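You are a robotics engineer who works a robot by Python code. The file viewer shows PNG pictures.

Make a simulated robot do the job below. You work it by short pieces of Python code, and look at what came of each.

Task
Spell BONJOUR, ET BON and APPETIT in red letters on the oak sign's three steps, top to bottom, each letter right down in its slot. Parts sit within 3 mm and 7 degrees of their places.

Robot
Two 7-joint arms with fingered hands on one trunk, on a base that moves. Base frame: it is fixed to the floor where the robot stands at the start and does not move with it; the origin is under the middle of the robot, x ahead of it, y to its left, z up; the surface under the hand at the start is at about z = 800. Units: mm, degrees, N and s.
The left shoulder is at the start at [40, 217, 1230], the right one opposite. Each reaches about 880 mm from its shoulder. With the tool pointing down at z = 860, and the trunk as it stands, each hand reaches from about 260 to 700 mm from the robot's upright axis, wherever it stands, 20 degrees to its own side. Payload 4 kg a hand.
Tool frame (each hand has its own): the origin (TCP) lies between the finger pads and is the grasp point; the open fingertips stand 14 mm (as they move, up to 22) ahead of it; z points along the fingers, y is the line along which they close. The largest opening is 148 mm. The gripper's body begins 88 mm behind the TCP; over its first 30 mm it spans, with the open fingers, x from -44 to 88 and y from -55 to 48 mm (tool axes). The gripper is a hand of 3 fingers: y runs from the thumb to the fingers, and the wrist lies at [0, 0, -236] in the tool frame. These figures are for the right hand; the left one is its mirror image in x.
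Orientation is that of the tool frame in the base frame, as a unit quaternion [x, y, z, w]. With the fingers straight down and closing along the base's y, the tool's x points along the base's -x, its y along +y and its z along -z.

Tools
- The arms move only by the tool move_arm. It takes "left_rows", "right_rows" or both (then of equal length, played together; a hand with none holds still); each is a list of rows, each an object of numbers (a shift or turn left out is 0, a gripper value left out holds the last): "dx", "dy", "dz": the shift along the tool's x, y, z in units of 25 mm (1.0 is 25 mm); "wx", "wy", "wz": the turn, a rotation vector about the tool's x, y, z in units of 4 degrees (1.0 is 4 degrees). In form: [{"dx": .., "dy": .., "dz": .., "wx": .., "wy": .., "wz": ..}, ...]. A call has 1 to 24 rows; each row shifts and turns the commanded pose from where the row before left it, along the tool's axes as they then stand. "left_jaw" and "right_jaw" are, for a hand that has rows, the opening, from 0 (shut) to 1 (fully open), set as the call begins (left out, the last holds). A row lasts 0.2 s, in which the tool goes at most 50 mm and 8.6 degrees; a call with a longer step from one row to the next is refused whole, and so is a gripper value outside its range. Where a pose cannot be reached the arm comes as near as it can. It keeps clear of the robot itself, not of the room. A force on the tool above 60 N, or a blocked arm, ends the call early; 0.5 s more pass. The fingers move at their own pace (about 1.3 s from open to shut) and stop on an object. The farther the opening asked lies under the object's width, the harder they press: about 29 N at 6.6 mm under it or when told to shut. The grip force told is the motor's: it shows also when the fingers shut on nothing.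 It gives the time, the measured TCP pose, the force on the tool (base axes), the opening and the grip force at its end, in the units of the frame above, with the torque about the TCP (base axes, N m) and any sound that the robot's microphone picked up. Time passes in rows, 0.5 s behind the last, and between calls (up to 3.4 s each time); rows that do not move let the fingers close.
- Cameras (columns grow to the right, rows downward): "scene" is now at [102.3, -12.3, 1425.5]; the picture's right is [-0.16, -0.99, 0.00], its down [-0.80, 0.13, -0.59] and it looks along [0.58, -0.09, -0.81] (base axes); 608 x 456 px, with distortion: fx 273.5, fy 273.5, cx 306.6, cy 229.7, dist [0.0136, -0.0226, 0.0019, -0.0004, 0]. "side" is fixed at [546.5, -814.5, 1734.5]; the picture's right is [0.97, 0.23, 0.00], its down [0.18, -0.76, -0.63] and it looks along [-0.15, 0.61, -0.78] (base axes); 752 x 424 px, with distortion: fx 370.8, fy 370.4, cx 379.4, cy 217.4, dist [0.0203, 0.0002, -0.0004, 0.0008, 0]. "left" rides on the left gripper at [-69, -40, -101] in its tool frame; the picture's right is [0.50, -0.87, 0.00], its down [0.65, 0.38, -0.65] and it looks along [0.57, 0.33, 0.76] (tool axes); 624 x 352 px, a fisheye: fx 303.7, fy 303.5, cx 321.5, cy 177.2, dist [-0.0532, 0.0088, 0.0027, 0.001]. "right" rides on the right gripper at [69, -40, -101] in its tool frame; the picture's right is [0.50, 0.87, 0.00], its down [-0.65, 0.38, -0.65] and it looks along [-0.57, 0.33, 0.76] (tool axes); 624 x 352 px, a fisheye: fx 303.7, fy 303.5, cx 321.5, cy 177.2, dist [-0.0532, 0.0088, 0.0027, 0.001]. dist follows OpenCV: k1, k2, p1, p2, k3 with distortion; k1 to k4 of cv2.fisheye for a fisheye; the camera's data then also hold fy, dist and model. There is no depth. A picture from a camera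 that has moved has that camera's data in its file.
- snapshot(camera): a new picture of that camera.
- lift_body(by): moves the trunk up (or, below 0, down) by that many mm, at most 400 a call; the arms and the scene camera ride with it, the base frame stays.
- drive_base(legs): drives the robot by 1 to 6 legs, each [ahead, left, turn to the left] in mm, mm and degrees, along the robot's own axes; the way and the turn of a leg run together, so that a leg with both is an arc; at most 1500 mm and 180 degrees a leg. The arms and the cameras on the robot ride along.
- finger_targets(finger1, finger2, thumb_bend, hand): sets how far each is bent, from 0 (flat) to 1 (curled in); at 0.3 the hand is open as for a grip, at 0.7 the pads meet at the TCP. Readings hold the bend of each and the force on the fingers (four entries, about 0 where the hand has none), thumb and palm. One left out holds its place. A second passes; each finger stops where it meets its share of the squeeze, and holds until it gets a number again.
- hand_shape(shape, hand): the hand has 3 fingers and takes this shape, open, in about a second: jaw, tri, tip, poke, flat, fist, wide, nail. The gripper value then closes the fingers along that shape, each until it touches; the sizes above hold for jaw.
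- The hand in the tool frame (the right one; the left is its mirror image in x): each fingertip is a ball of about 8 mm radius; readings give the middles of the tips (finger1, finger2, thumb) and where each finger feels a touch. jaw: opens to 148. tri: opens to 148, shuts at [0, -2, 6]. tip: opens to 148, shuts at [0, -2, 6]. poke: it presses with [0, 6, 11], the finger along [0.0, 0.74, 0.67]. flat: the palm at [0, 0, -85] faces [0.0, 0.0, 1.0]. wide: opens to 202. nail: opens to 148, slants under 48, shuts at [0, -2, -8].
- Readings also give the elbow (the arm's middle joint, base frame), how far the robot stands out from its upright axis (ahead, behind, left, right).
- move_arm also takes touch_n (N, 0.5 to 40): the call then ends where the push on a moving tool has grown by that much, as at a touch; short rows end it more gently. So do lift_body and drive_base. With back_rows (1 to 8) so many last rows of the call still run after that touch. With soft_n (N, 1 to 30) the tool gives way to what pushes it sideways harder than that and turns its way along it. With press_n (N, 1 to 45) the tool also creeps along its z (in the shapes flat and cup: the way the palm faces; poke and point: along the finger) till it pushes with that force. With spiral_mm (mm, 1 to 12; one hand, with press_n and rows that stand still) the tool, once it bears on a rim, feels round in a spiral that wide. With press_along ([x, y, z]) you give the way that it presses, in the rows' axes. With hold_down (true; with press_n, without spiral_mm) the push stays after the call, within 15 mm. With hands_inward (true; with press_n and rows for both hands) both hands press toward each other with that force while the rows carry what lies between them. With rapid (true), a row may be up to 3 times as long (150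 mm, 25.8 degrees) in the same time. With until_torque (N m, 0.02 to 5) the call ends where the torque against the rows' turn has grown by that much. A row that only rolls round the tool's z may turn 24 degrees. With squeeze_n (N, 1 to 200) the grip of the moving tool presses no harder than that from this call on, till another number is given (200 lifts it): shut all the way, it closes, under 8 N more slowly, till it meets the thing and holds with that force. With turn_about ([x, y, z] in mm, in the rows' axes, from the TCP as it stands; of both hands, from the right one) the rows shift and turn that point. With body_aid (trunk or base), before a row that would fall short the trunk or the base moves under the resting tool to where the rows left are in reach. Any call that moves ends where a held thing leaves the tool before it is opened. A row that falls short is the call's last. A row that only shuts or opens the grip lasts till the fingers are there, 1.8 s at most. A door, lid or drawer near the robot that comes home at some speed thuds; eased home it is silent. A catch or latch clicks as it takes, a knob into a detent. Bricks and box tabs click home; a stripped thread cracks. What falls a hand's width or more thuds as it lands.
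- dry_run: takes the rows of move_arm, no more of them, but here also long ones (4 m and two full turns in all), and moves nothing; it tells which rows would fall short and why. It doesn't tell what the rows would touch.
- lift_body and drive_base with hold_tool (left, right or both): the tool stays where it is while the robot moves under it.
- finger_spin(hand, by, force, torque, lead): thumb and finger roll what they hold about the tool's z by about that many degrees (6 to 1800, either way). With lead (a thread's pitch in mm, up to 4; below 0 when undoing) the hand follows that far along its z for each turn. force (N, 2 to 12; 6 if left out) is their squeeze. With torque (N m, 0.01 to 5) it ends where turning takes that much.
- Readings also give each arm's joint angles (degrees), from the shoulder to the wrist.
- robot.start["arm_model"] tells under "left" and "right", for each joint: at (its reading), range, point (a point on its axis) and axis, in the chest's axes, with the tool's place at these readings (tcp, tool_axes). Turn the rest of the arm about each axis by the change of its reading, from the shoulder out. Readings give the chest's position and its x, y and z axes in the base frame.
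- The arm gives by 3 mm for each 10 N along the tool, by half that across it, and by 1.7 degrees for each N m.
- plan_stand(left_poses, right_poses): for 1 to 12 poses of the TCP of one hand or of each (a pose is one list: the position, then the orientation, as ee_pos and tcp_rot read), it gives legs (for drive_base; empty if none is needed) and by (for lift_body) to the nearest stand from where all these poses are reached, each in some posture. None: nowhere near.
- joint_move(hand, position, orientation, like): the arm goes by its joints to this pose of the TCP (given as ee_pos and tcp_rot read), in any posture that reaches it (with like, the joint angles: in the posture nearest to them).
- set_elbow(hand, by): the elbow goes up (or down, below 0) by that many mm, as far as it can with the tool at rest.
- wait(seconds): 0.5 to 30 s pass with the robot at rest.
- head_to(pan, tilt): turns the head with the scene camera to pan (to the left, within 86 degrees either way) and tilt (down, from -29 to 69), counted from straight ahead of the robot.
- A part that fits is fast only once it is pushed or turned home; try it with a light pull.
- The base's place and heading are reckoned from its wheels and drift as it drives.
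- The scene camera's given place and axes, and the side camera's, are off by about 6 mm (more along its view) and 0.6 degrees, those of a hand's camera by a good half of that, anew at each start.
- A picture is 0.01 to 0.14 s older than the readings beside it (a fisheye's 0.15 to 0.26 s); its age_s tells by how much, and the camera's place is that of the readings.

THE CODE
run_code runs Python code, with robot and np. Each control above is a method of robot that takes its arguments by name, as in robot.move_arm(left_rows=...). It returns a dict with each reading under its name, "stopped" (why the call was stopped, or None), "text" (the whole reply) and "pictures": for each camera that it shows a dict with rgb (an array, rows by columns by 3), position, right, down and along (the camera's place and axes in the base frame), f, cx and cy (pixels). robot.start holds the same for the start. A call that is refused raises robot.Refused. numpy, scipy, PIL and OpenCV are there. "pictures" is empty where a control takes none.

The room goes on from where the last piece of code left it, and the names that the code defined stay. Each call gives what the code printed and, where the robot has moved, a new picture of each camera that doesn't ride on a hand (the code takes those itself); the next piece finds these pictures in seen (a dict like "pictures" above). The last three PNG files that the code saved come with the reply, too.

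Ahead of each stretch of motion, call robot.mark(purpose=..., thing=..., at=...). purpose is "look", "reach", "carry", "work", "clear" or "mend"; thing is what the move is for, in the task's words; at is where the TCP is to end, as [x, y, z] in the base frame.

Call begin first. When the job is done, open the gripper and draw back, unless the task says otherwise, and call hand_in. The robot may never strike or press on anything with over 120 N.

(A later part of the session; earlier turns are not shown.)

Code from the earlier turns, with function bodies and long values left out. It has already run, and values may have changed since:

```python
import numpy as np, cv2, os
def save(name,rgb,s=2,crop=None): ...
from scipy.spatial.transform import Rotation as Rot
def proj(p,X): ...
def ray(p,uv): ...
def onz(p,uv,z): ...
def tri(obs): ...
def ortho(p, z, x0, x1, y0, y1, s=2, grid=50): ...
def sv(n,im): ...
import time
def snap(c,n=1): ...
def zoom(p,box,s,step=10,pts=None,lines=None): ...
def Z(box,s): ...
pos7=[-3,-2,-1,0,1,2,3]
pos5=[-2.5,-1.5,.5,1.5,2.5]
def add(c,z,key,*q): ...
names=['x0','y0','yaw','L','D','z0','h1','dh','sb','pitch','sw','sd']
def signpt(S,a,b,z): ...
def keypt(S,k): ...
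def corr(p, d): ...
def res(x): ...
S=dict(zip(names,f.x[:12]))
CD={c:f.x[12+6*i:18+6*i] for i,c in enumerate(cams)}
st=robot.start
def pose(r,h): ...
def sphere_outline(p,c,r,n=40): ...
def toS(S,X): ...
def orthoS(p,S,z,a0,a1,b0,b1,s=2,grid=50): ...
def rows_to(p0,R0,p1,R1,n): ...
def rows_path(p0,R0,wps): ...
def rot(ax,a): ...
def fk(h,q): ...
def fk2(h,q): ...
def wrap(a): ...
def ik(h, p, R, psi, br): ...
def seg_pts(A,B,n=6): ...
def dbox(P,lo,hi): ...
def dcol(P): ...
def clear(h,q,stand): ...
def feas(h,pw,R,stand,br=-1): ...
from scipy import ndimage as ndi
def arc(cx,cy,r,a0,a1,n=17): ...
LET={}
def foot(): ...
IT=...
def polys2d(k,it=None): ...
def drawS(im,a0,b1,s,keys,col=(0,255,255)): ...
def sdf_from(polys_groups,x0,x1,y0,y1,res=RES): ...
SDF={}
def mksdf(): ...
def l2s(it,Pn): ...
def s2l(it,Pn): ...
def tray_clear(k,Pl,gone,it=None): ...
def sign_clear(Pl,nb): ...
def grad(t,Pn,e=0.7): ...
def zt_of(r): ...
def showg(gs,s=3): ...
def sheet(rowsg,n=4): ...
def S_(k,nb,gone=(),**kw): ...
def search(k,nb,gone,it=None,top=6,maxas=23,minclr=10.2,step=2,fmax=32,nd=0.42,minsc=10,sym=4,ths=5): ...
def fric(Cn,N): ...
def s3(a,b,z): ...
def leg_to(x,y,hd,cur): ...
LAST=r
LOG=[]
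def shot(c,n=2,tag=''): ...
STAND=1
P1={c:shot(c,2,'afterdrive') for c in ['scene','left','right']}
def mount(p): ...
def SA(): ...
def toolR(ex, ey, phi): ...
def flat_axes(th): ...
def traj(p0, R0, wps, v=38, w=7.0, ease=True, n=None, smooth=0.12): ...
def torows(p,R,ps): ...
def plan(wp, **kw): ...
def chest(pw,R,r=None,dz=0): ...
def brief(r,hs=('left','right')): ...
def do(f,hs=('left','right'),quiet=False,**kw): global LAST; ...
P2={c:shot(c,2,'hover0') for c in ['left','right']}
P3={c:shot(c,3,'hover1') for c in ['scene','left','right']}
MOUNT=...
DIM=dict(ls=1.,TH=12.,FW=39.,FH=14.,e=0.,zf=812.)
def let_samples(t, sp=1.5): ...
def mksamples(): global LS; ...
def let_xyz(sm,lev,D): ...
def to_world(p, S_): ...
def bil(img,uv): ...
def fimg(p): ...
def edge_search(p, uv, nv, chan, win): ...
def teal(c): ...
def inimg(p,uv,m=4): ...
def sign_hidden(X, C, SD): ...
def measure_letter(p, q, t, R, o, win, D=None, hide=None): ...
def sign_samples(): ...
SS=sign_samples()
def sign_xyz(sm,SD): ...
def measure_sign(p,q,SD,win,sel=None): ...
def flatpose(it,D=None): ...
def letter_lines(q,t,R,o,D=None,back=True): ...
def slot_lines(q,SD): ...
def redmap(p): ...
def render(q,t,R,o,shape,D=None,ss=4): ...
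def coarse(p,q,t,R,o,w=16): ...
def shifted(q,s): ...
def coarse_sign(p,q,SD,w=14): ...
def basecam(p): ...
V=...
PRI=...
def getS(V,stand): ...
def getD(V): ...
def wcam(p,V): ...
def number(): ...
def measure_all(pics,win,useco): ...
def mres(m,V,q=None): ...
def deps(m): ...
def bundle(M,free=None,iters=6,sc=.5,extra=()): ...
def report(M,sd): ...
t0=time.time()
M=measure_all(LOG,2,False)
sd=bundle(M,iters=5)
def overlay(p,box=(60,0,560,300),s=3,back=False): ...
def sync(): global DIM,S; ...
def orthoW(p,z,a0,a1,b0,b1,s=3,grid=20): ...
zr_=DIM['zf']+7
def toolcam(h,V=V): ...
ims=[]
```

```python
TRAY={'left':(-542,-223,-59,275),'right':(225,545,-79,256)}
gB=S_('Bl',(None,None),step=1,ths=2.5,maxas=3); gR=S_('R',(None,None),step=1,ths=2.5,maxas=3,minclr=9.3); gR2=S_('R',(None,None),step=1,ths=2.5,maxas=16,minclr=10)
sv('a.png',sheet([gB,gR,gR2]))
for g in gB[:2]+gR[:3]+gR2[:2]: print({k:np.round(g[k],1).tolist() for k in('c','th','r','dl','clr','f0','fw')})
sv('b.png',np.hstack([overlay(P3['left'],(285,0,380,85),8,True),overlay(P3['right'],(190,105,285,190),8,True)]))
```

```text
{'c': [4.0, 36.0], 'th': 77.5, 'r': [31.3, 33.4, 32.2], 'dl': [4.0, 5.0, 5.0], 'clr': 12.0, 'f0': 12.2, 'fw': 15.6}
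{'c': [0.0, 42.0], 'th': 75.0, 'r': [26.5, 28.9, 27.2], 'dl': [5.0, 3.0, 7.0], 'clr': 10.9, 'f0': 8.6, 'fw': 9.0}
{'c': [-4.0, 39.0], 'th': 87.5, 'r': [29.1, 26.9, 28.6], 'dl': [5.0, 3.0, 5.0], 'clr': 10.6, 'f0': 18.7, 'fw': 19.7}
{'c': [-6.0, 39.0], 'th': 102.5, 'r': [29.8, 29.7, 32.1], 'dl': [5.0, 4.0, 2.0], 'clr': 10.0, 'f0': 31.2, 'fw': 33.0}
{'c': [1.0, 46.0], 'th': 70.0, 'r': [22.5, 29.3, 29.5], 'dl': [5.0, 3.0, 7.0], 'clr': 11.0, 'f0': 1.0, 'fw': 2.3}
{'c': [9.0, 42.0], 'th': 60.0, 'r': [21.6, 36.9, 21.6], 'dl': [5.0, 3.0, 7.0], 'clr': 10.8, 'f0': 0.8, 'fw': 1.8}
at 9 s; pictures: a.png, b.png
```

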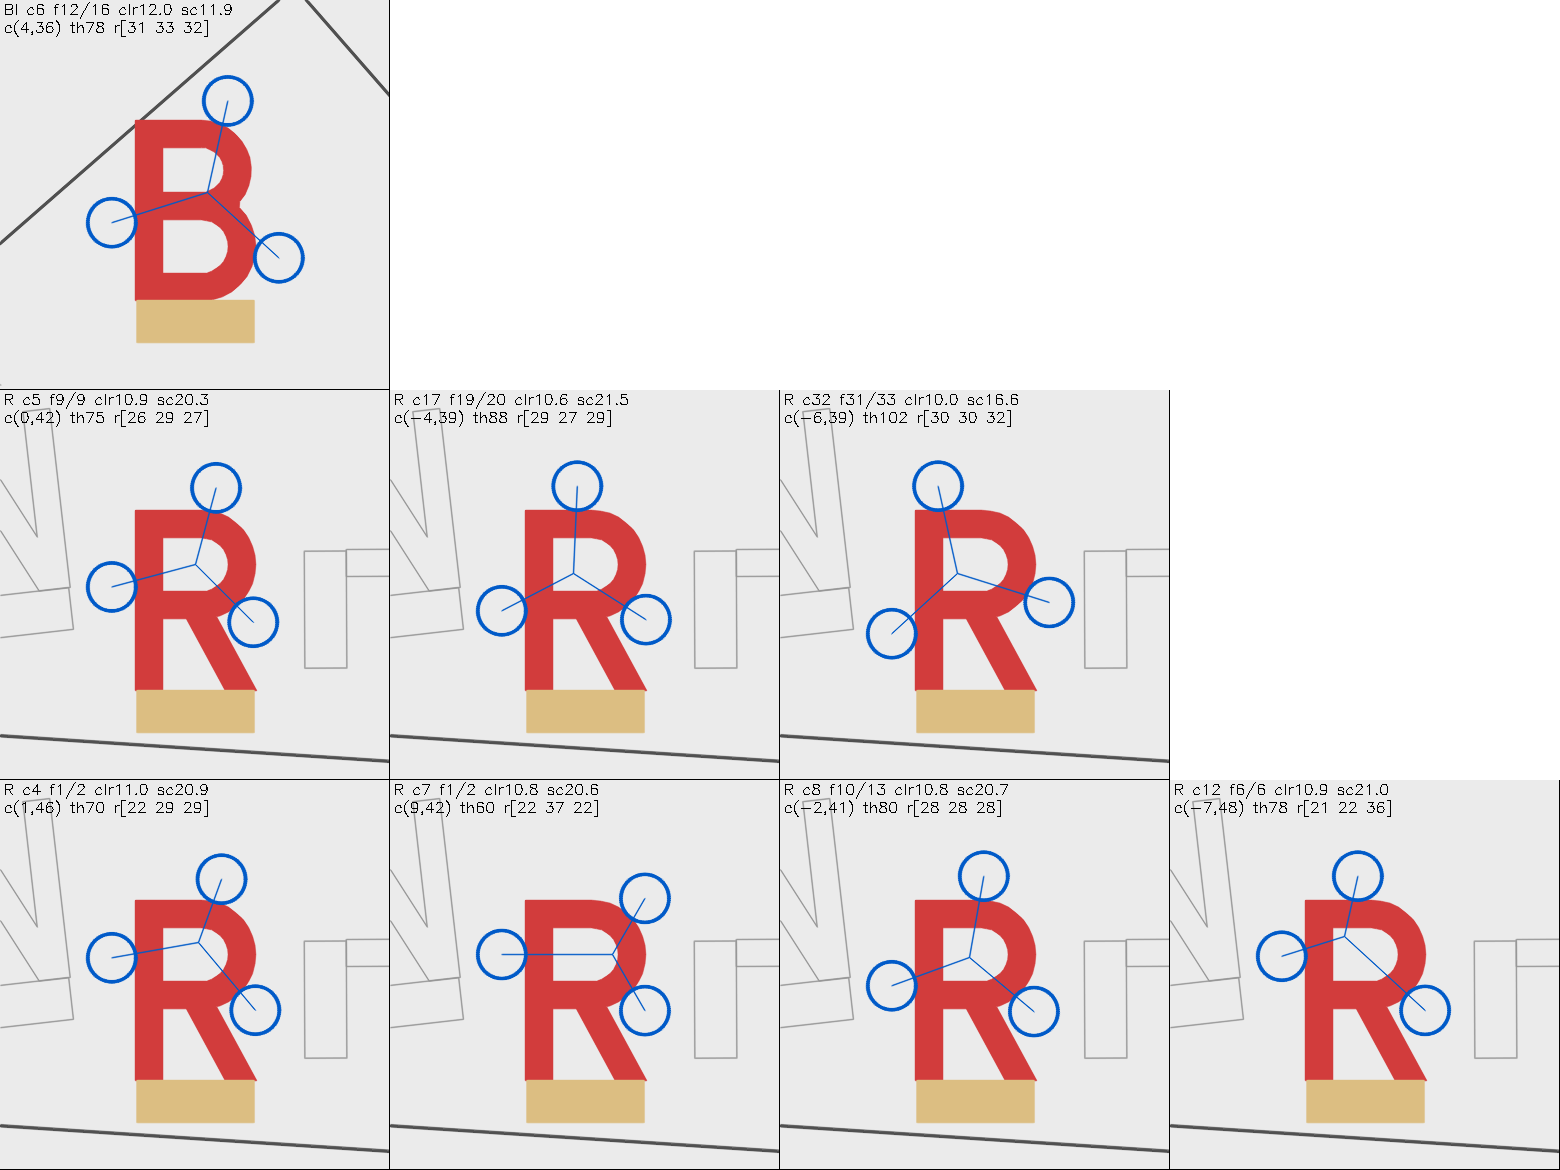

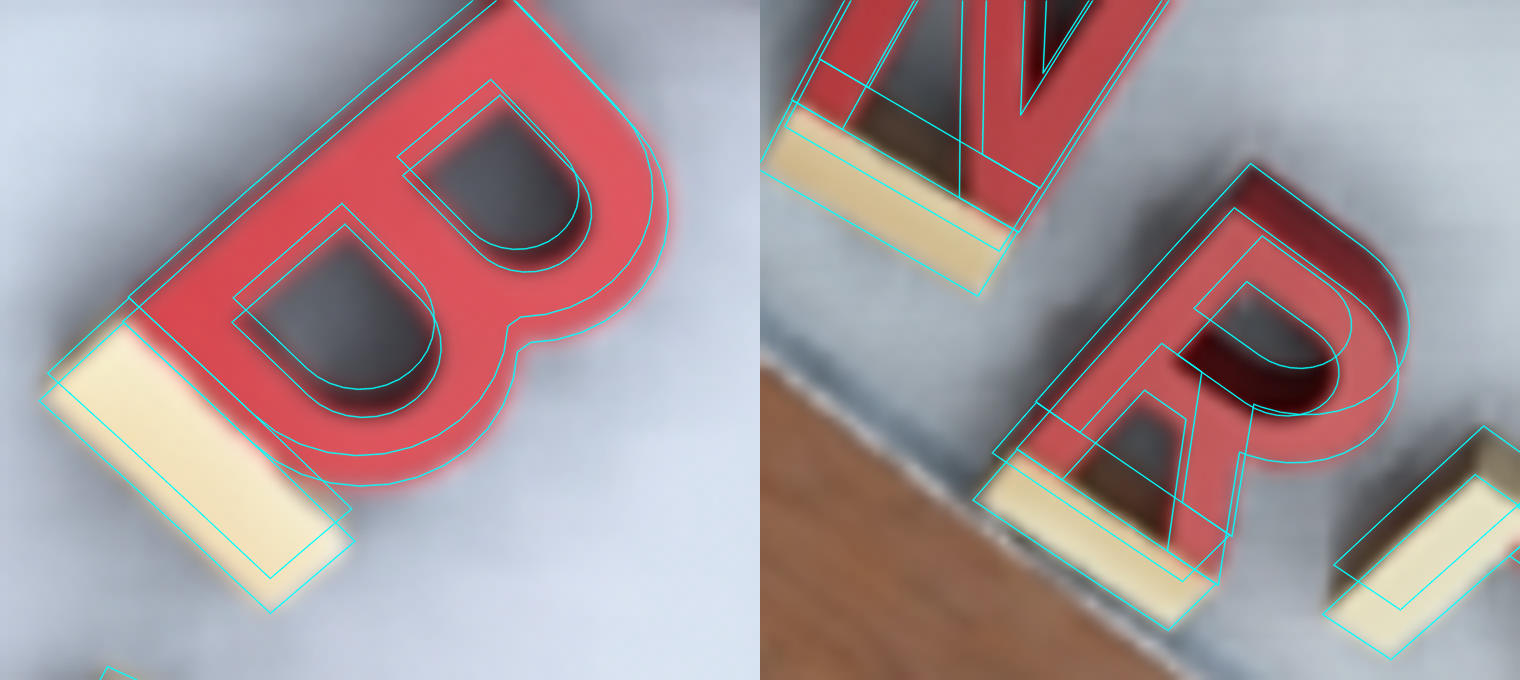

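```python
def WM():
    t=np.radians(S['yaw']); return np.array([[np.sin(t),-np.cos(t),0],[np.cos(t),np.sin(t),0],[0,0,1]]),np.array([S['x0'],S['y0'],0])
def w2b(p,R=None):
    M,o=WM(); return M.T@p+o if R is None else (M.T@p+o,M.T@R)
def b2w(p,R):
    M,o=WM(); return M@(p-o),M@R
def hand_of(p,V=V):
    q=wcam(p,V); c=toolcam(p['cam'],V); R=np.array([q['right'],q['down'],q['along']]).T@np.array([c['right'],c['down'],c['along']])
    return q['position']-R@c['position'],R
EST={h:hand_of(P3[h]) for h in('left','right')}
GONE=[]
def tipz(r): return 14-(r-45)**2/172
def grip_pose(Rl,ol,g,lift=0.):
    # TCP pose for letter pose (Rl, ol: face origin); ball centres 8.7 mm before the letter's back, plus lift
    R=toolR(Rl[:,0],Rl[:,1],g['phi']); n=-DIM['TH']+8.7+lift+tipz(g['r'])
    return ol+Rl@np.array([*g['c'],n]),R
def go(wp,jaw=None,n=None,v=38,w=7.0,smooth=.12,ease=True,dry=False,quiet=False,**kw):
    N=n or max(len(traj(*EST[h],a,v=v,w=w,smooth=smooth,ease=ease)) for h,a in wp.items())
    T={h:traj(*EST[h],a,n=N,v=v,w=w,smooth=smooth,ease=ease) for h,a in wp.items()}
    rows={h+'_rows':torows(*EST[h],T[h]) for h in wp}
    if dry:
        return robot.dry_run(**rows)['text'],N
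    for i in range(0,N,24):
        a={k:x[i:i+24] for k,x in rows.items()}
        if jaw and i==0: a.update({h+'_jaw':float(j) for h,j in jaw.items()})
        r=do(robot.move_arm,hs=tuple(wp),quiet=quiet or i+24<N,**a,**kw)
        if r['stopped']: break
    for h in wp:
        m=b2w(*pose(r,h))
        if r['stopped'] or np.linalg.norm(m[0]-T[h][-1][0])>7: EST[h]=m; print('!!',h,r['stopped'],'off by',m[0]-T[h][-1][0])
        else: EST[h]=T[h][-1]
    return r
def brief(r,hs=('left','right')):
    print('t',r['t'],'stopped:',r['stopped'],'| chest z',r['chest position'][2])
    for h in hs:
        p_,R_=pose(r,h); print(' ',h,'abz',toS(S,p_)[0].round(1),'F',r[h+'_wrist_force'],'gap',r[h+'_finger_gap'],'grip',r[h+'_gripper_force'],'q',np.round(r[h+'_joint angles']).astype(int),'elbow',toS(S,np.array(r[h+'_elbow']))[0].round())
        print('     bend',r[h+'_bend'],'ff',r[h+'_finger forces'],'tips',r[h+'_fingertips'])
    ex=[k for k in r if k not in st and k!='pictures' and 'joints allow' not in k]
    if ex: print('  extra',{k:r[k] for k in ex})
def mark(purpose,thing,pw): robot.mark(purpose=purpose,thing=thing,at=[round(float(v),1) for v in w2b(pw)])
def jawr(r): return 2*(r-8)/148
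G={'Bl':dict(c=(3,35.5),phi=79,r=32.4,pre=37),'R':dict(c=(-1,41.5),phi=198,r=27.5,pre=31.5)}
tl=grip_pose(*flatpose(IT['Bl']),G['Bl'],50); tr=grip_pose(*flatpose(IT['R']),G['R'],50)
print(tl[0],tr[0],EST['left'][0],b2w(*pose(LAST,'left'))[0],EST['right'][0],b2w(*pose(LAST,'right'))[0])
print(go({'left':[tl],'right':[tr]},dry=True,v=30))
print(go({'left':[grip_pose(*flatpose(IT['Bl']),G['Bl'],-3)],'right':[grip_pose(*flatpose(IT['R']),G['R'],-3)]},dry=True,v=30))
```

```text
[-509.64  206.92  875.93] [484.34  14.34 875.08] [-496.78  186.18  996.6 ] [-496.74  186.51  996.1 ] [ 339.96  -26.61 1007.65] [ 339.83  -27.74 1008.2 ]
('every row is in reach\nleft fingertips at the last pose, as now bent (base frame): [[835.0, 425.0, 870.0], [873.0, 288.0, 869.0], [973.0, 389.0, 869.0]]\nright fingertips at the last pose, as now bent (base frame): [[380.0, -409.0, 868.0], [379.0, -551.0, 869.0], [257.0, -479.0, 869.0]]', 9)
('every row is in reach\nleft fingertips at the last pose, as now bent (base frame): [[835.0, 425.0, 816.0], [873.0, 288.0, 816.0], [973.0, 390.0, 816.0]]\nright fingertips at the last pose, as now bent (base frame): [[380.0, -409.0, 815.0], [379.0, -551.0, 815.0], [256.0, -479.0, 815.0]]', 10)
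at 9 s; pictures: scene, side
```

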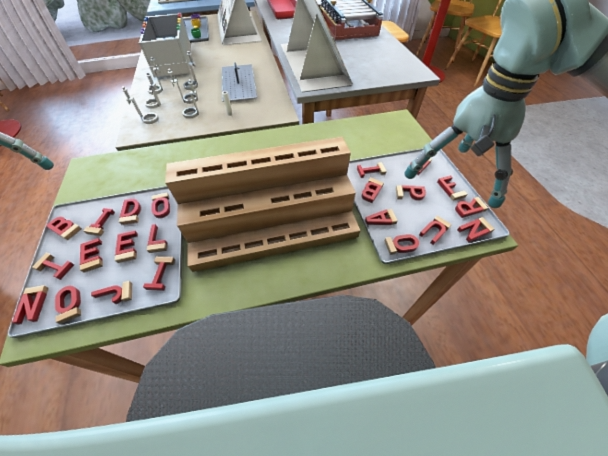

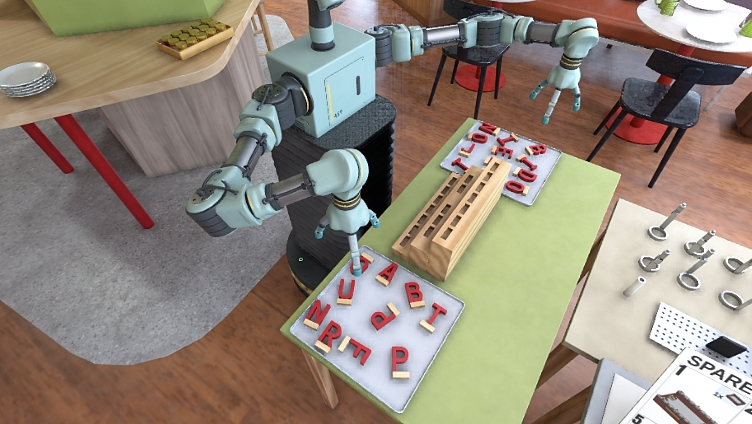

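```python
mark('reach','letters B and R',tl[0])
r=go({'left':[tl],'right':[tr]},jaw={'left':jawr(37),'right':jawr(31.5)},v=30)
def look(h,n=2,tag=''):
    p=shot(h,n,tag); p['gone']=list(GONE); number(); return p
pL=look('left',3,'hoverB'); pR=look('right',3,'hoverR')
M2=measure_all([pL,pR],2.5,True); print([(m['p']['id'],m['k'],len(m['uv'])) for m in M2])
sd=bundle(M2,free=lambda k:k.startswith('pic'),iters=5,sc=1.)
M2=measure_all([pL,pR],2,False); M=M+M2; sd=bundle(M,iters=4); report(M,sd); sync()
for p in(pL,pR): print(V['pic%d'%p['id']],hand_of(p)[0],EST[p['cam']][0],np.degrees(Rot.from_matrix(hand_of(p)[1]@EST[p['cam']][1].T).as_rotvec()))
sv('a.png',overlay(pL,(0,0,624,352),2.5)); sv('b.png',overlay(pR,(0,0,624,352),2.5))
```

```text
t 11.8 stopped: None | chest z 1149.3
  left abz [-509.9  205.8  875.3] F [-1.0, -0.2, -0.1] gap 57.7 grip 0.1 q [  82   48  -79   42 -133  109    2] elbow [-475.  -77. 1120.]
     bend [0.55, 0.55, 0.54] ff [0.0, 0.0, 0.1, 0.0, 0.0, 0.0] tips [[-31.3, 17.9, 4.9], [30.7, 17.7, 6.1], [-0.1, -37.7, 6.0]]
  right abz [486.3  11.  871.9] F [-0.5, -0.3, 0.3] gap 41.4 grip 0.0 q [  71   68  -71   88 -134  112  135] elbow [ 521. -267. 1110.]
     bend [0.64, 0.64, 0.58] ff [0.0, 0.0, 0.0, 0.0, 0.0, 0.0] tips [[17.8, 10.0, 3.3], [-17.8, 9.5, 3.3], [-0.3, -26.0, 4.7]]
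[(12, 'Nl', 227), (12, 'On', 265), (12, 'J', 135), (12, 'T2', 157), (12, 'E2', 168), (12, 'L', 125), (12, 'Bl', 244), (12, 'I', 140), (12, 'Of', 122), (13, 'Tr', 119), (13, 'P2', 244), (13, 'F', 182), (13, 'R', 187)]
median abs 0.16806926100142303
cam_left [-2.71  2.19  1.    0.04  0.36  0.12] +- [0.5  1.15 1.34 0.06 0.06 0.07]
cam_right [ 0.53 -0.56  3.52  0.06  0.19 -0.37] +- [0.58 1.17 1.35 0.06 0.06 0.06]
cam_scene [ 4.56  4.4  -7.7  -0.24 -0.09 -0.13] +- [1.89 2.08 1.59 0.17 0.17 0.09]
cam_side [ 2.13  0.41 -2.8   0.05  0.4   0.07] +- [2.47 2.46 2.93 0.12 0.12 0.11]
dim [ 1.   12.63 39.59 14.    0.01  2.  ] +- [0.   0.04 0.09 0.04 0.01 1.49]
sign [388.    59.97 801.84  29.6   64.97  21.13  50.96  40.82  14.73] +- [1.   0.08 2.26 1.52 0.1  0.08 0.06 0.12 0.06]
stand0 [514.98 -20.24 -21.39] +- [0.7  0.7  0.08]
stand1 [509.77 -26.34 -22.27] +- [0.42 0.42 0.06]
[-0.34 -0.47  0.59  0.04  0.06 -0.11] [-509.8   205.26  874.49] [-509.64  206.92  875.93] [-0.33  0.06 -0.17]
[-0.11 -0.   -0.49 -0.05 -0.02 -0.07] [485.42  10.35 872.9 ] [484.34  14.34 875.08] [-0.34 -0.06 -0.23]
at 12 s; pictures: scene, side, a.png, b.png
```

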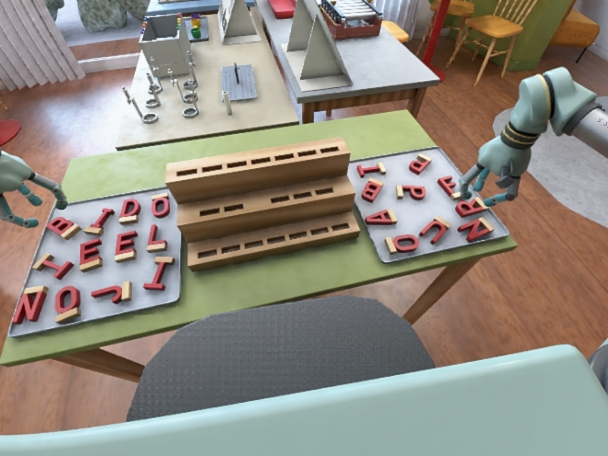

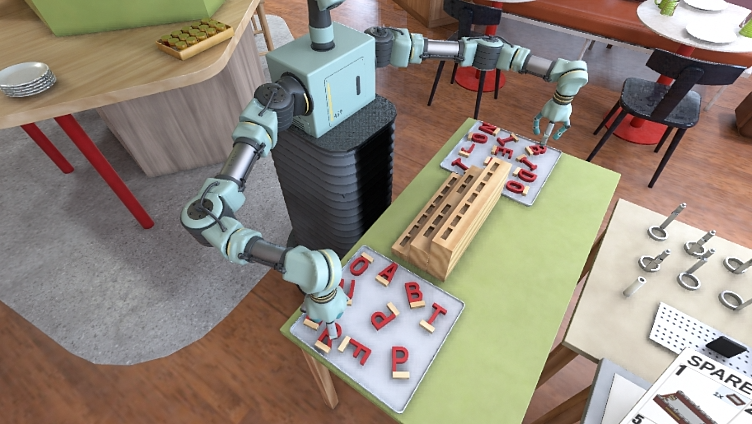

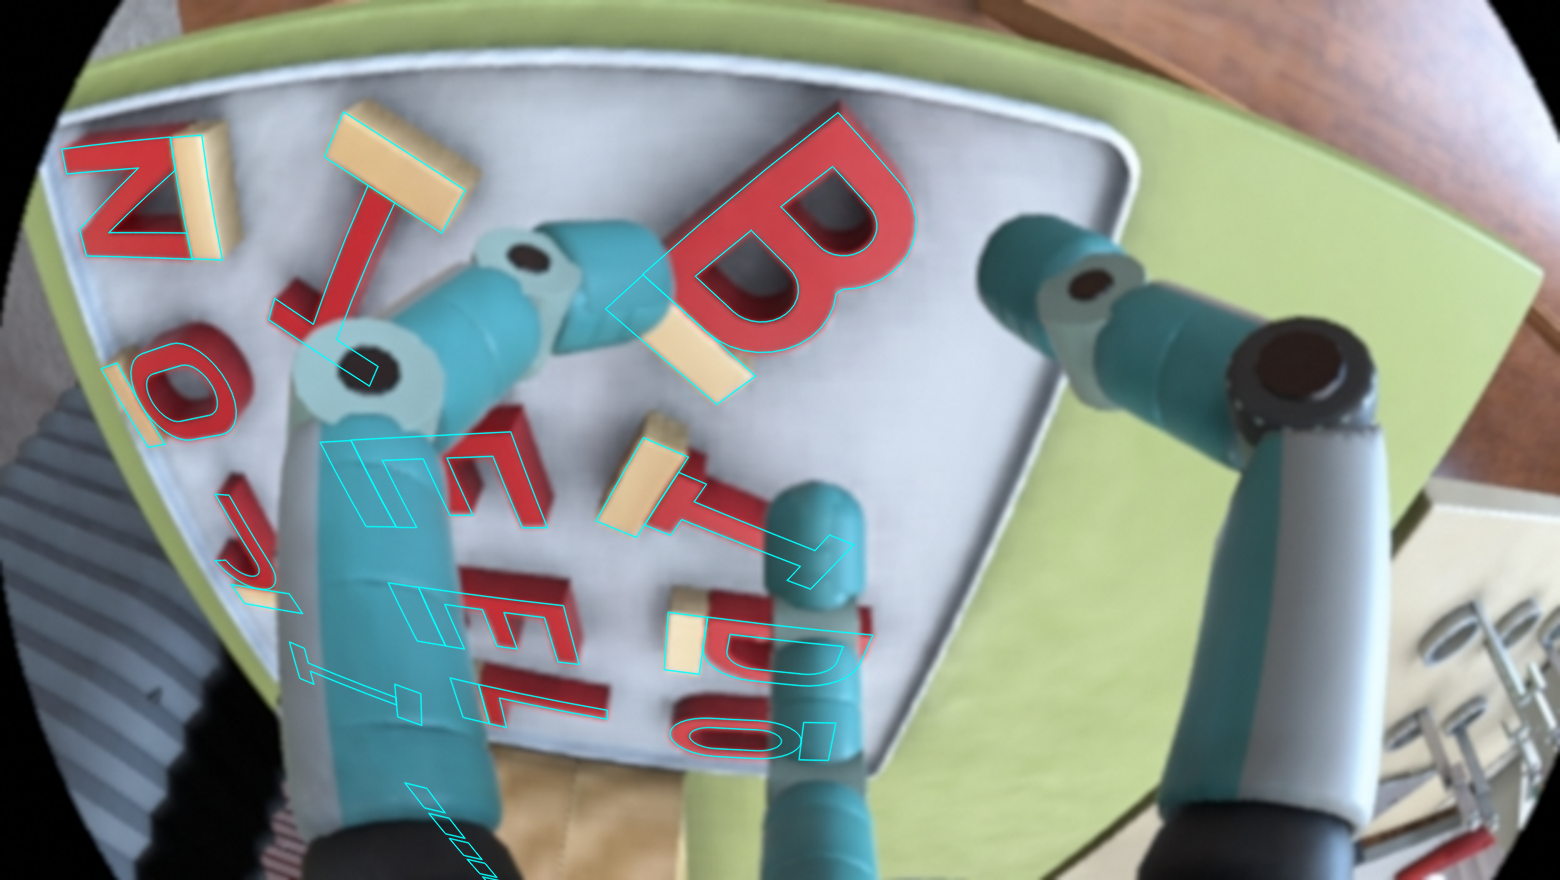

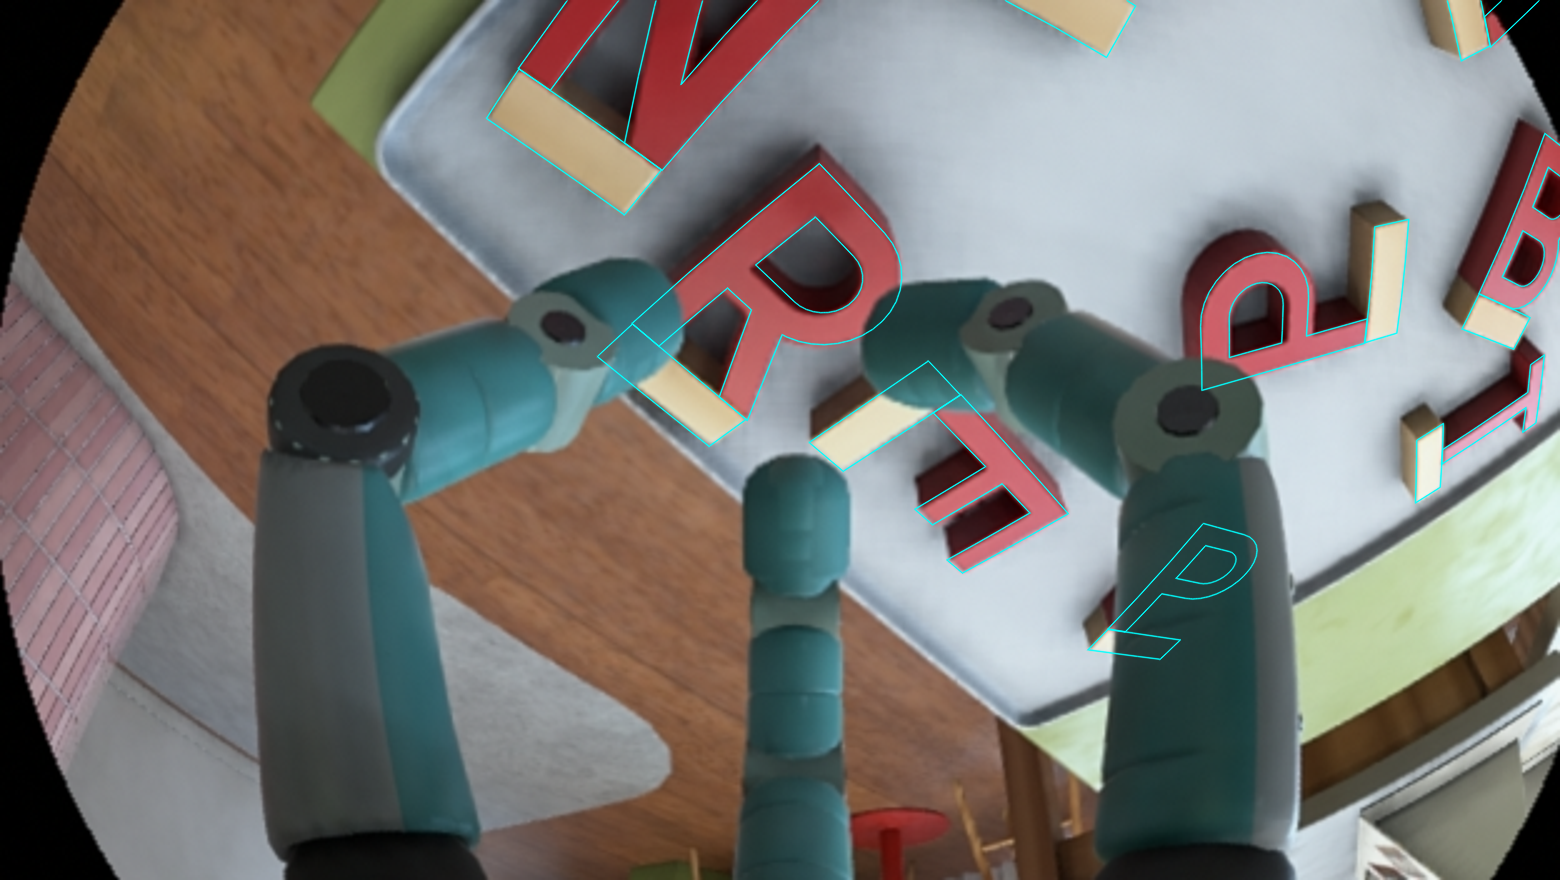

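```python
s_=robot.snapshot(camera='right'); print([k for k in s_]); print(s_['pictures']['right']['position'],pR['position'])
z0row=[dict(dx=0.)]
d=robot.dry_run(left_rows=z0row,right_rows=z0row); print(d['text'])
for h in('left','right'):
    t,R=pose(LAST,h); print(h,(np.array(d[h+' fingertips at the last pose, as now bent (base frame)'])-t)@R)
ims=[]
for p in(pL,pR):
    q=toolcam(p['cam']); ims.append(zoom(p,(70,60,590,352),3,20,lines=[sphere_outline(q,t,8) for t in p['tips']]))
sv('a.png',np.vstack(ims))
sv('b.png',zoom(seen['scene'],(440,60,608,260),6,20))
sv('c.png',zoom(seen['side'],(510,50,610,170),8,20))
```

```text
['stopped', 'text', 'taken', 'pictures']
[ 297.9 -409.5  973.4] [ 297.9 -409.5  973.4]
every row is in reach
left fingertips at the last pose, as now bent (base frame): [[868.0, 392.0, 869.0], [885.0, 333.0, 869.0], [929.0, 377.0, 869.0]]
right fingertips at the last pose, as now bent (base frame): [[349.0, -462.0, 872.0], [348.0, -498.0, 872.0], [313.0, -479.0, 871.0]]
left [[-30.2   18.05   6.51]
 [ 31.19  17.2    6.21]
 [  0.34 -36.84   6.16]]
right [[ 18.59  13.24  -0.12]
 [-17.42  12.75  -0.22]
 [  1.08 -22.51   1.03]]
at 12 s; pictures: scene, side, a.png, b.png, c.png
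```

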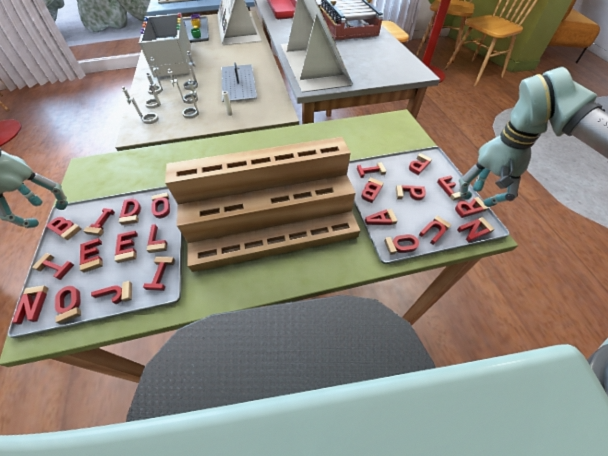

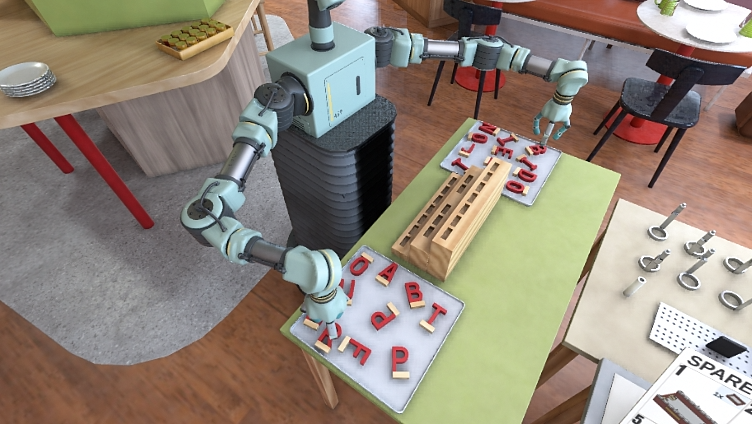

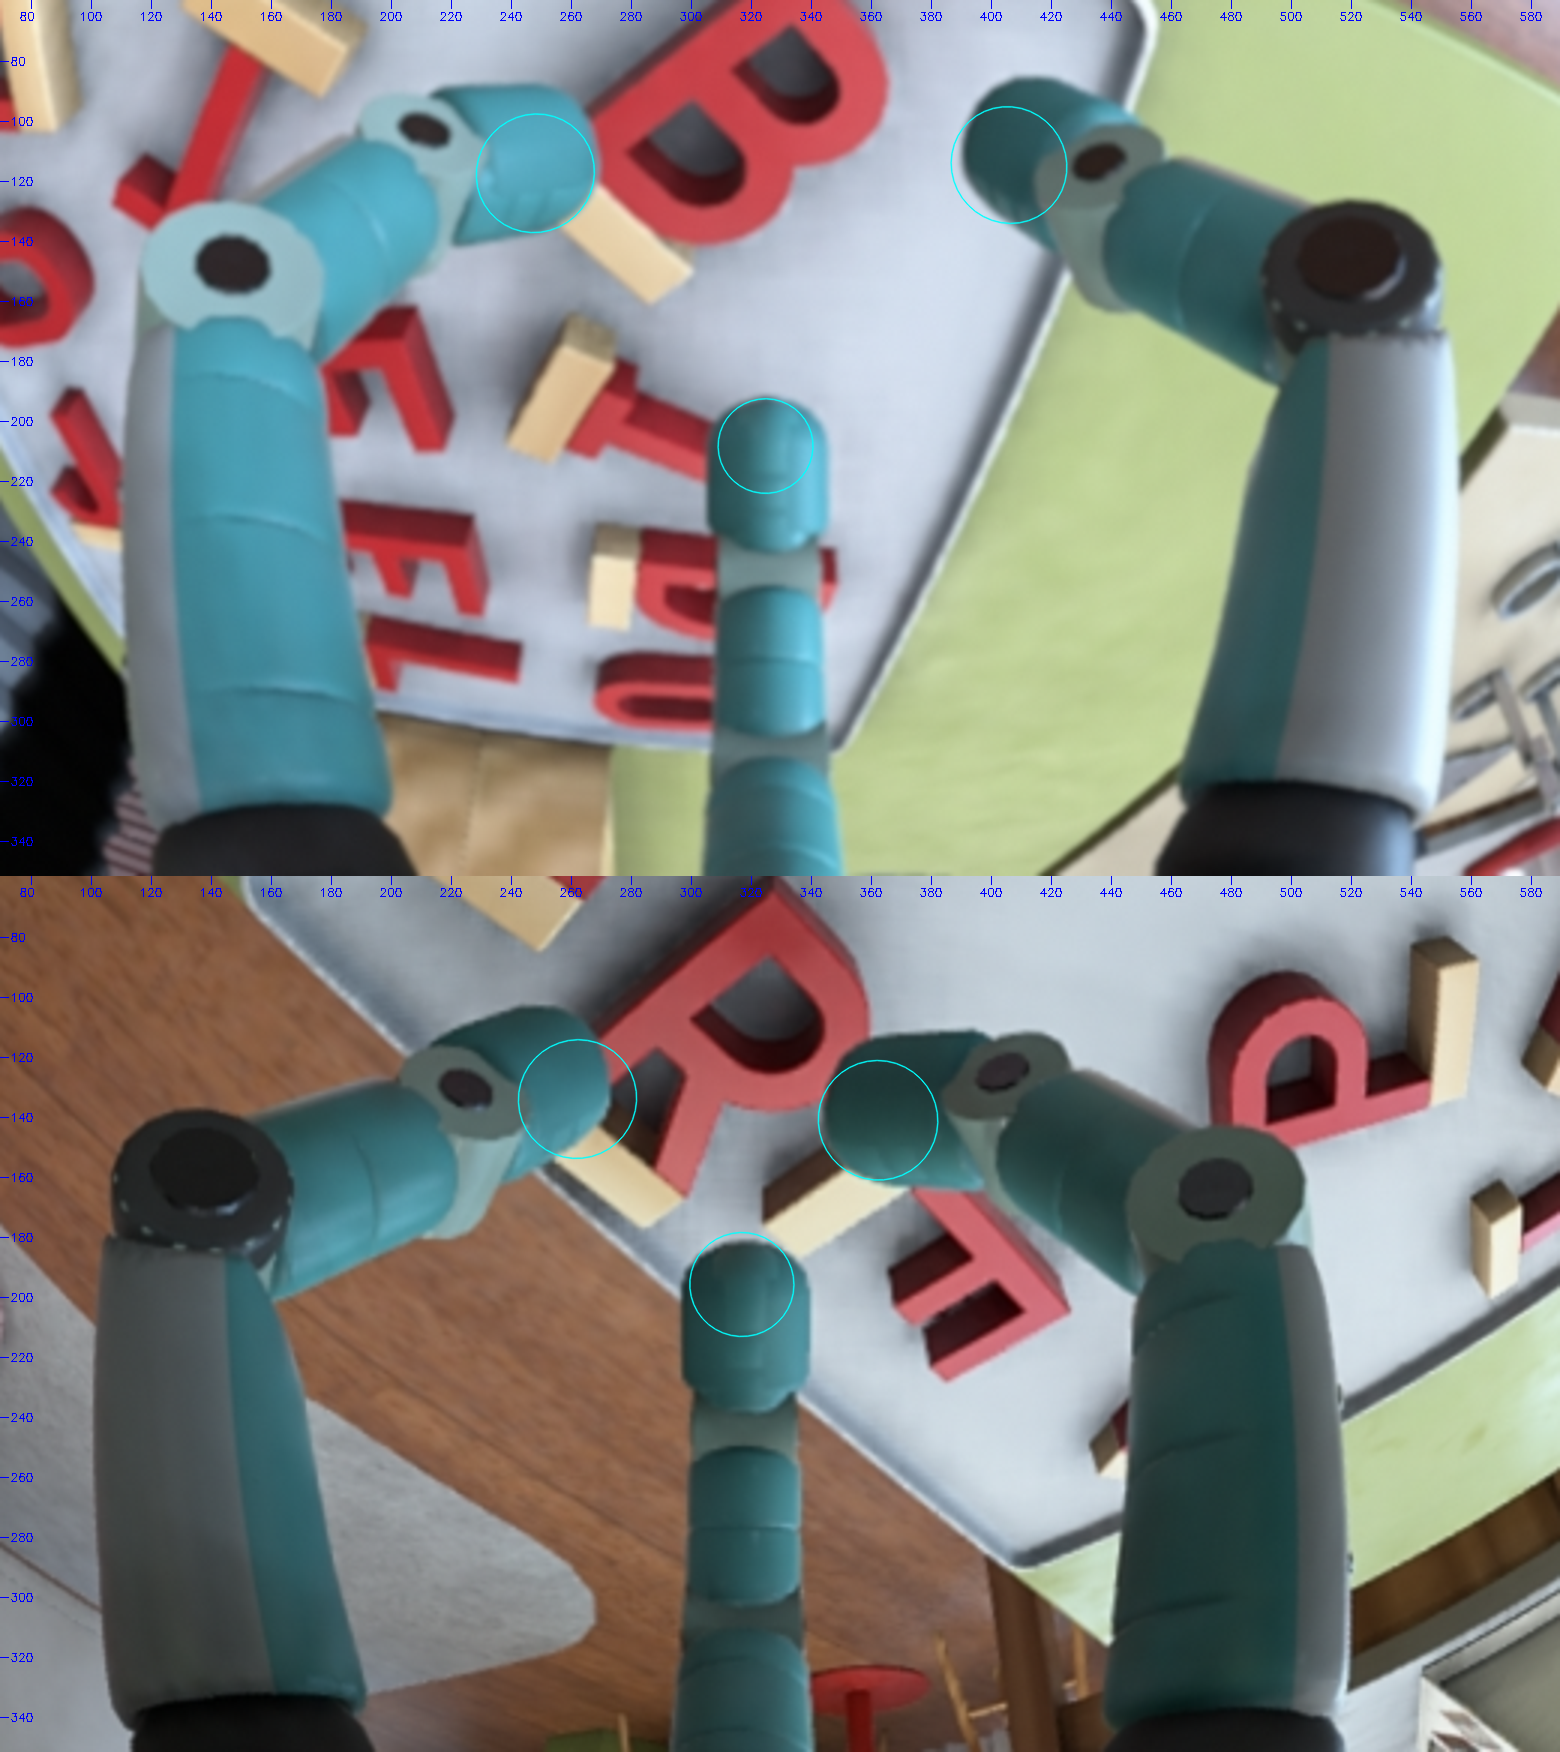

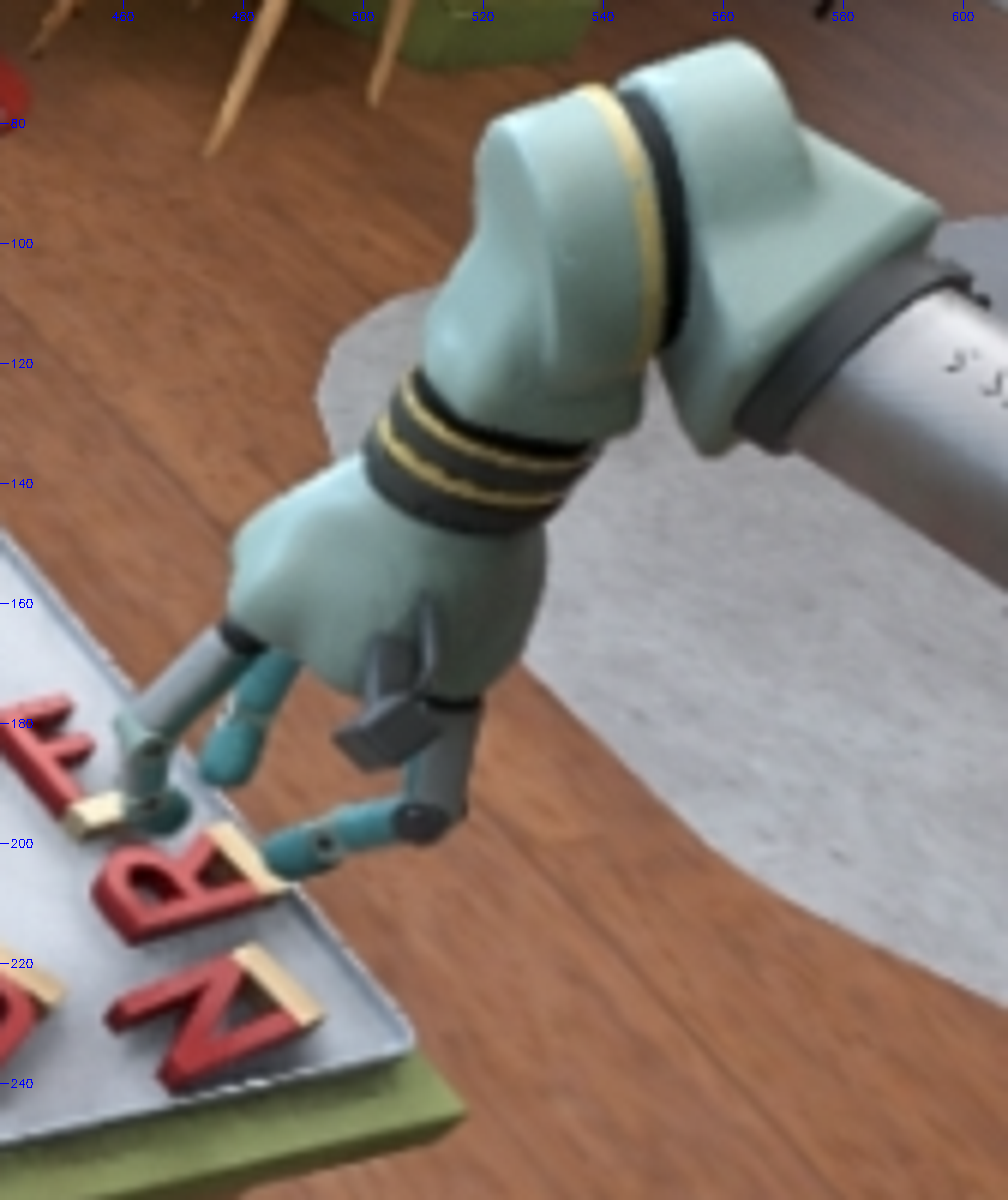

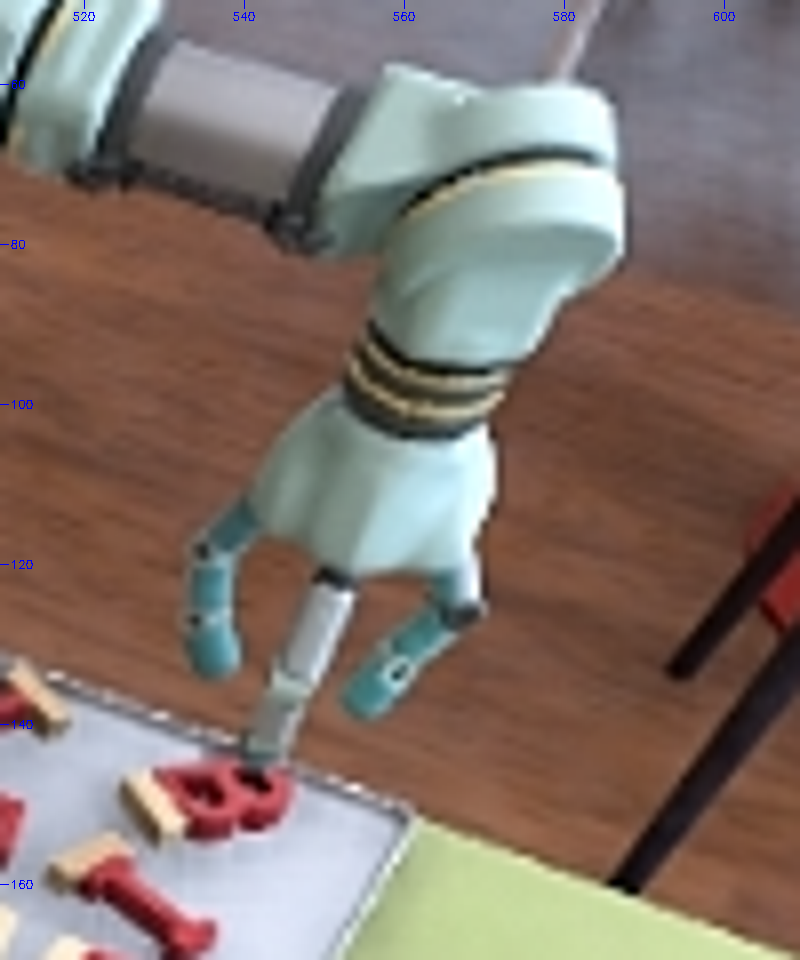

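```python
FD={'left':[np.array([-.866,.5,0]),np.array([.866,.5,0]),np.array([0,-1.,0])],'right':[np.array([.866,.5,0]),np.array([-.866,.5,0]),np.array([0,-1.,0])]}
def hub(h,f,uv,t):
    q=toolcam(h); d=FD[h][f]; tn=np.cross([0,0,1],d); tn*=np.sign(tn@q['position']); D=ray(q,uv)[0]; s=(t-q['position']@tn)/(D@tn); X=q['position']+s*D
    return np.array([X@d,X[2]])
for nm,h,f,a,b,tp in [('L f1 .55','left',0,(210.9,102.6),(147.3,147.6),pL['tips'][0]),('L th .54','left',2,(436.3,113),(518.6,143.6),pL['tips'][2]),('R th .58','right',2,(225,130.3),(137.6,157),pR['tips'][2]),('R f1 .64','right',0,(403.6,124.3),(474.6,163.6),pR['tips'][0]),
     ('R th .3','right',2,(129.5,89),(112,157),P3['right']['tips'][2]),('R f1 .3','right',0,(507,91),(527,161),P3['right']['tips'][0]),('L f1 .3','left',0,(135.5,80),(115,147),P3['left']['tips'][0]),('L th .3','left',2,(516.5,80.5),(538,145),P3['left']['tips'][2])]:
    A=hub(h,f,a,9.5); K=hub(h,f,b,11 if f==0 else 13); T=np.array([tp@FD[h][f],tp[2]])
    print(nm,'tip',T.round(1),'distal hub',A.round(1),'knuckle',K.round(1),'len',np.linalg.norm(T-A).round(1),np.linalg.norm(A-K).round(1),'slant',np.degrees(np.arctan2(A[0]-T[0],T[1]-A[1])).round(),np.degrees(np.arctan2(K[0]-A[0],A[1]-K[1])).round())
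print(LAST['text'])
```

```text
L f1 .55 tip [36.1  4.9] distal hub [ 50.7 -11.1] knuckle [ 59.  -44.7] len 21.7 34.5 slant 42.0 14.0
L th .54 tip [37.7  6. ] distal hub [ 47.2 -15.5] knuckle [ 61.7 -47.1] len 23.5 34.9 slant 24.0 25.0
R th .58 tip [26.   4.7] distal hub [ 39.9 -16.9] knuckle [ 57.6 -46.4] len 25.7 34.4 slant 33.0 31.0
R f1 .64 tip [20.4  3.3] distal hub [ 38.6 -11.5] knuckle [ 52.2 -42.7] len 23.5 34.0 slant 51.0 24.0
R th .3 tip [82.5  5.8] distal hub [ 77.  -17.4] knuckle [ 63.5 -50. ] len 23.9 35.3 slant -13.0 -23.0
R f1 .3 tip [81.8  5.7] distal hub [ 76.5 -17.3] knuckle [ 64.9 -49.2] len 23.6 34.0 slant -13.0 -20.0
L f1 .3 tip [81.8  6.4] distal hub [ 78.8 -16.6] knuckle [ 66.7 -49.2] len 23.2 34.8 slant -7.0 -20.0
L th .3 tip [82.5  5.7] distal hub [ 79.7 -16.7] knuckle [ 66.  -50.4] len 22.6 36.4 slant -7.0 -22.0
t: 11.8
left_ee_pos: [893.4, 367.6, 875.3]
left_tcp_rot: [0.795, -0.607, -0.003, 0.0]
left_wrist_force: [-1.0, -0.2, -0.1]
left_torque: [-0.02, -0.03, 0.01]
left_finger_gap: 57.7
left_gripper_force: 0.1
left_shape: jaw
left_bend: [0.55, 0.55, 0.54]
left_finger forces: [0.0, 0.0, 0.1, 0.0, 0.0, 0.0]
left_fingertips: [[-31.3, 17.9, 4.9], [30.7, 17.7, 6.1], [-0.1, -37.7, 6.0]]
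left_joint angles: [82.1, 47.6, -78.6, 42.5, -132.8, 109.3, 1.7]
left_elbow: [618.7, 442.5, 1119.9]
right_ee_pos: [335.5, -480.4, 871.9]
right_tcp_rot: [0.712, 0.702, -0.001, -0.003]
right_wrist_force: [-0.5, -0.3, 0.3]
right_torque: [-0.01, -0.01, -0.01]
right_finger_gap: 41.4
right_gripper_force: 0.0
right_shape: jaw
right_bend: [0.64, 0.64, 0.58]
right_finger forces: [0.0, 0.0, 0.0, 0.0, 0.0, 0.0]
right_fingertips: [[17.8, 10.0, 3.3], [-17.8, 9.5, 3.3], [-0.3, -26.0, 4.7]]
right_joint angles: [71.4, 67.7, -70.7, 87.5, -133.7, 112.1, 135.4]
right_elbow: [64.9, -407.4, 1110.0]
left joints allow a turn about the tool's z of: [170.0, -180.0]
right joints allow a turn about the tool's z of: [40.0, -310.0]
trunk travel left (down, up): [-320.0, 186.0]
robot x, y, heading: [132.1, 168.3, -27.0]
stands out: [645.0, 276.0, 630.0, 610.0]
chest position: [138.7, 166.4, 1149.3]
chest axes: [[0.8892, -0.4575, -0.0043], [0.4575, 0.8892, 0.0001], [0.0038, -0.0021, 1.0]]
head pan, tilt: [-9.0, 53.9]
at 12 s; pictures: none, as the robot has not moved
```

```python
EST['left']=hand_of(pL); EST['right']=hand_of(pR)
mark('reach','letter R',tr[0])
r=do(robot.move_arm,hs=('left','right'),right_rows=[dict(dx=0.)]*3,right_jaw=51/148)
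pR=look('right',2,'hoverR2')
q=toolcam('right'); sv('a.png',zoom(pR,(70,60,590,352),3,20,lines=[sphere_outline(q,t,8) for t in pR['tips']]))
print(pR['position'],r['right_ee_pos'])
```

```text
t 12.8 stopped: None | chest z 1149.7
  left abz [-510.   205.9  875.3] F [0.3, -1.5, 0.3] gap 58.4 grip 0.0 q [  82   48  -79   42 -133  109    2] elbow [-475.  -77. 1120.]
     bend [0.54, 0.55, 0.54] ff [0.0, 0.0, 0.0, 0.0, 0.1, 0.1] tips [[-31.7, 17.7, 5.8], [32.3, 17.9, 6.7], [-0.1, -37.7, 6.0]]
  right abz [486.3  10.9 872. ] F [0.9, 0.6, 0.1] gap 51.4 grip 0.0 q [  71   68  -71   88 -134  112  136] elbow [ 522. -270. 1107.]
     bend [0.56, 0.56, 0.56] ff [0.0, 0.1, 0.0, 0.0, 0.0, 0.1] tips [[28.6, 17.7, 5.6], [-29.5, 17.0, 5.9], [0.2, -32.6, 6.0]]
  extra {'left_mean force': [0.24, -0.04, 0.31], 'right_mean force': [0.01, 0.23, -0.01]}
[ 298.  -409.5  973.5] [335.6, -480.5, 872.0]
at 13 s; pictures: scene, side, a.png
```

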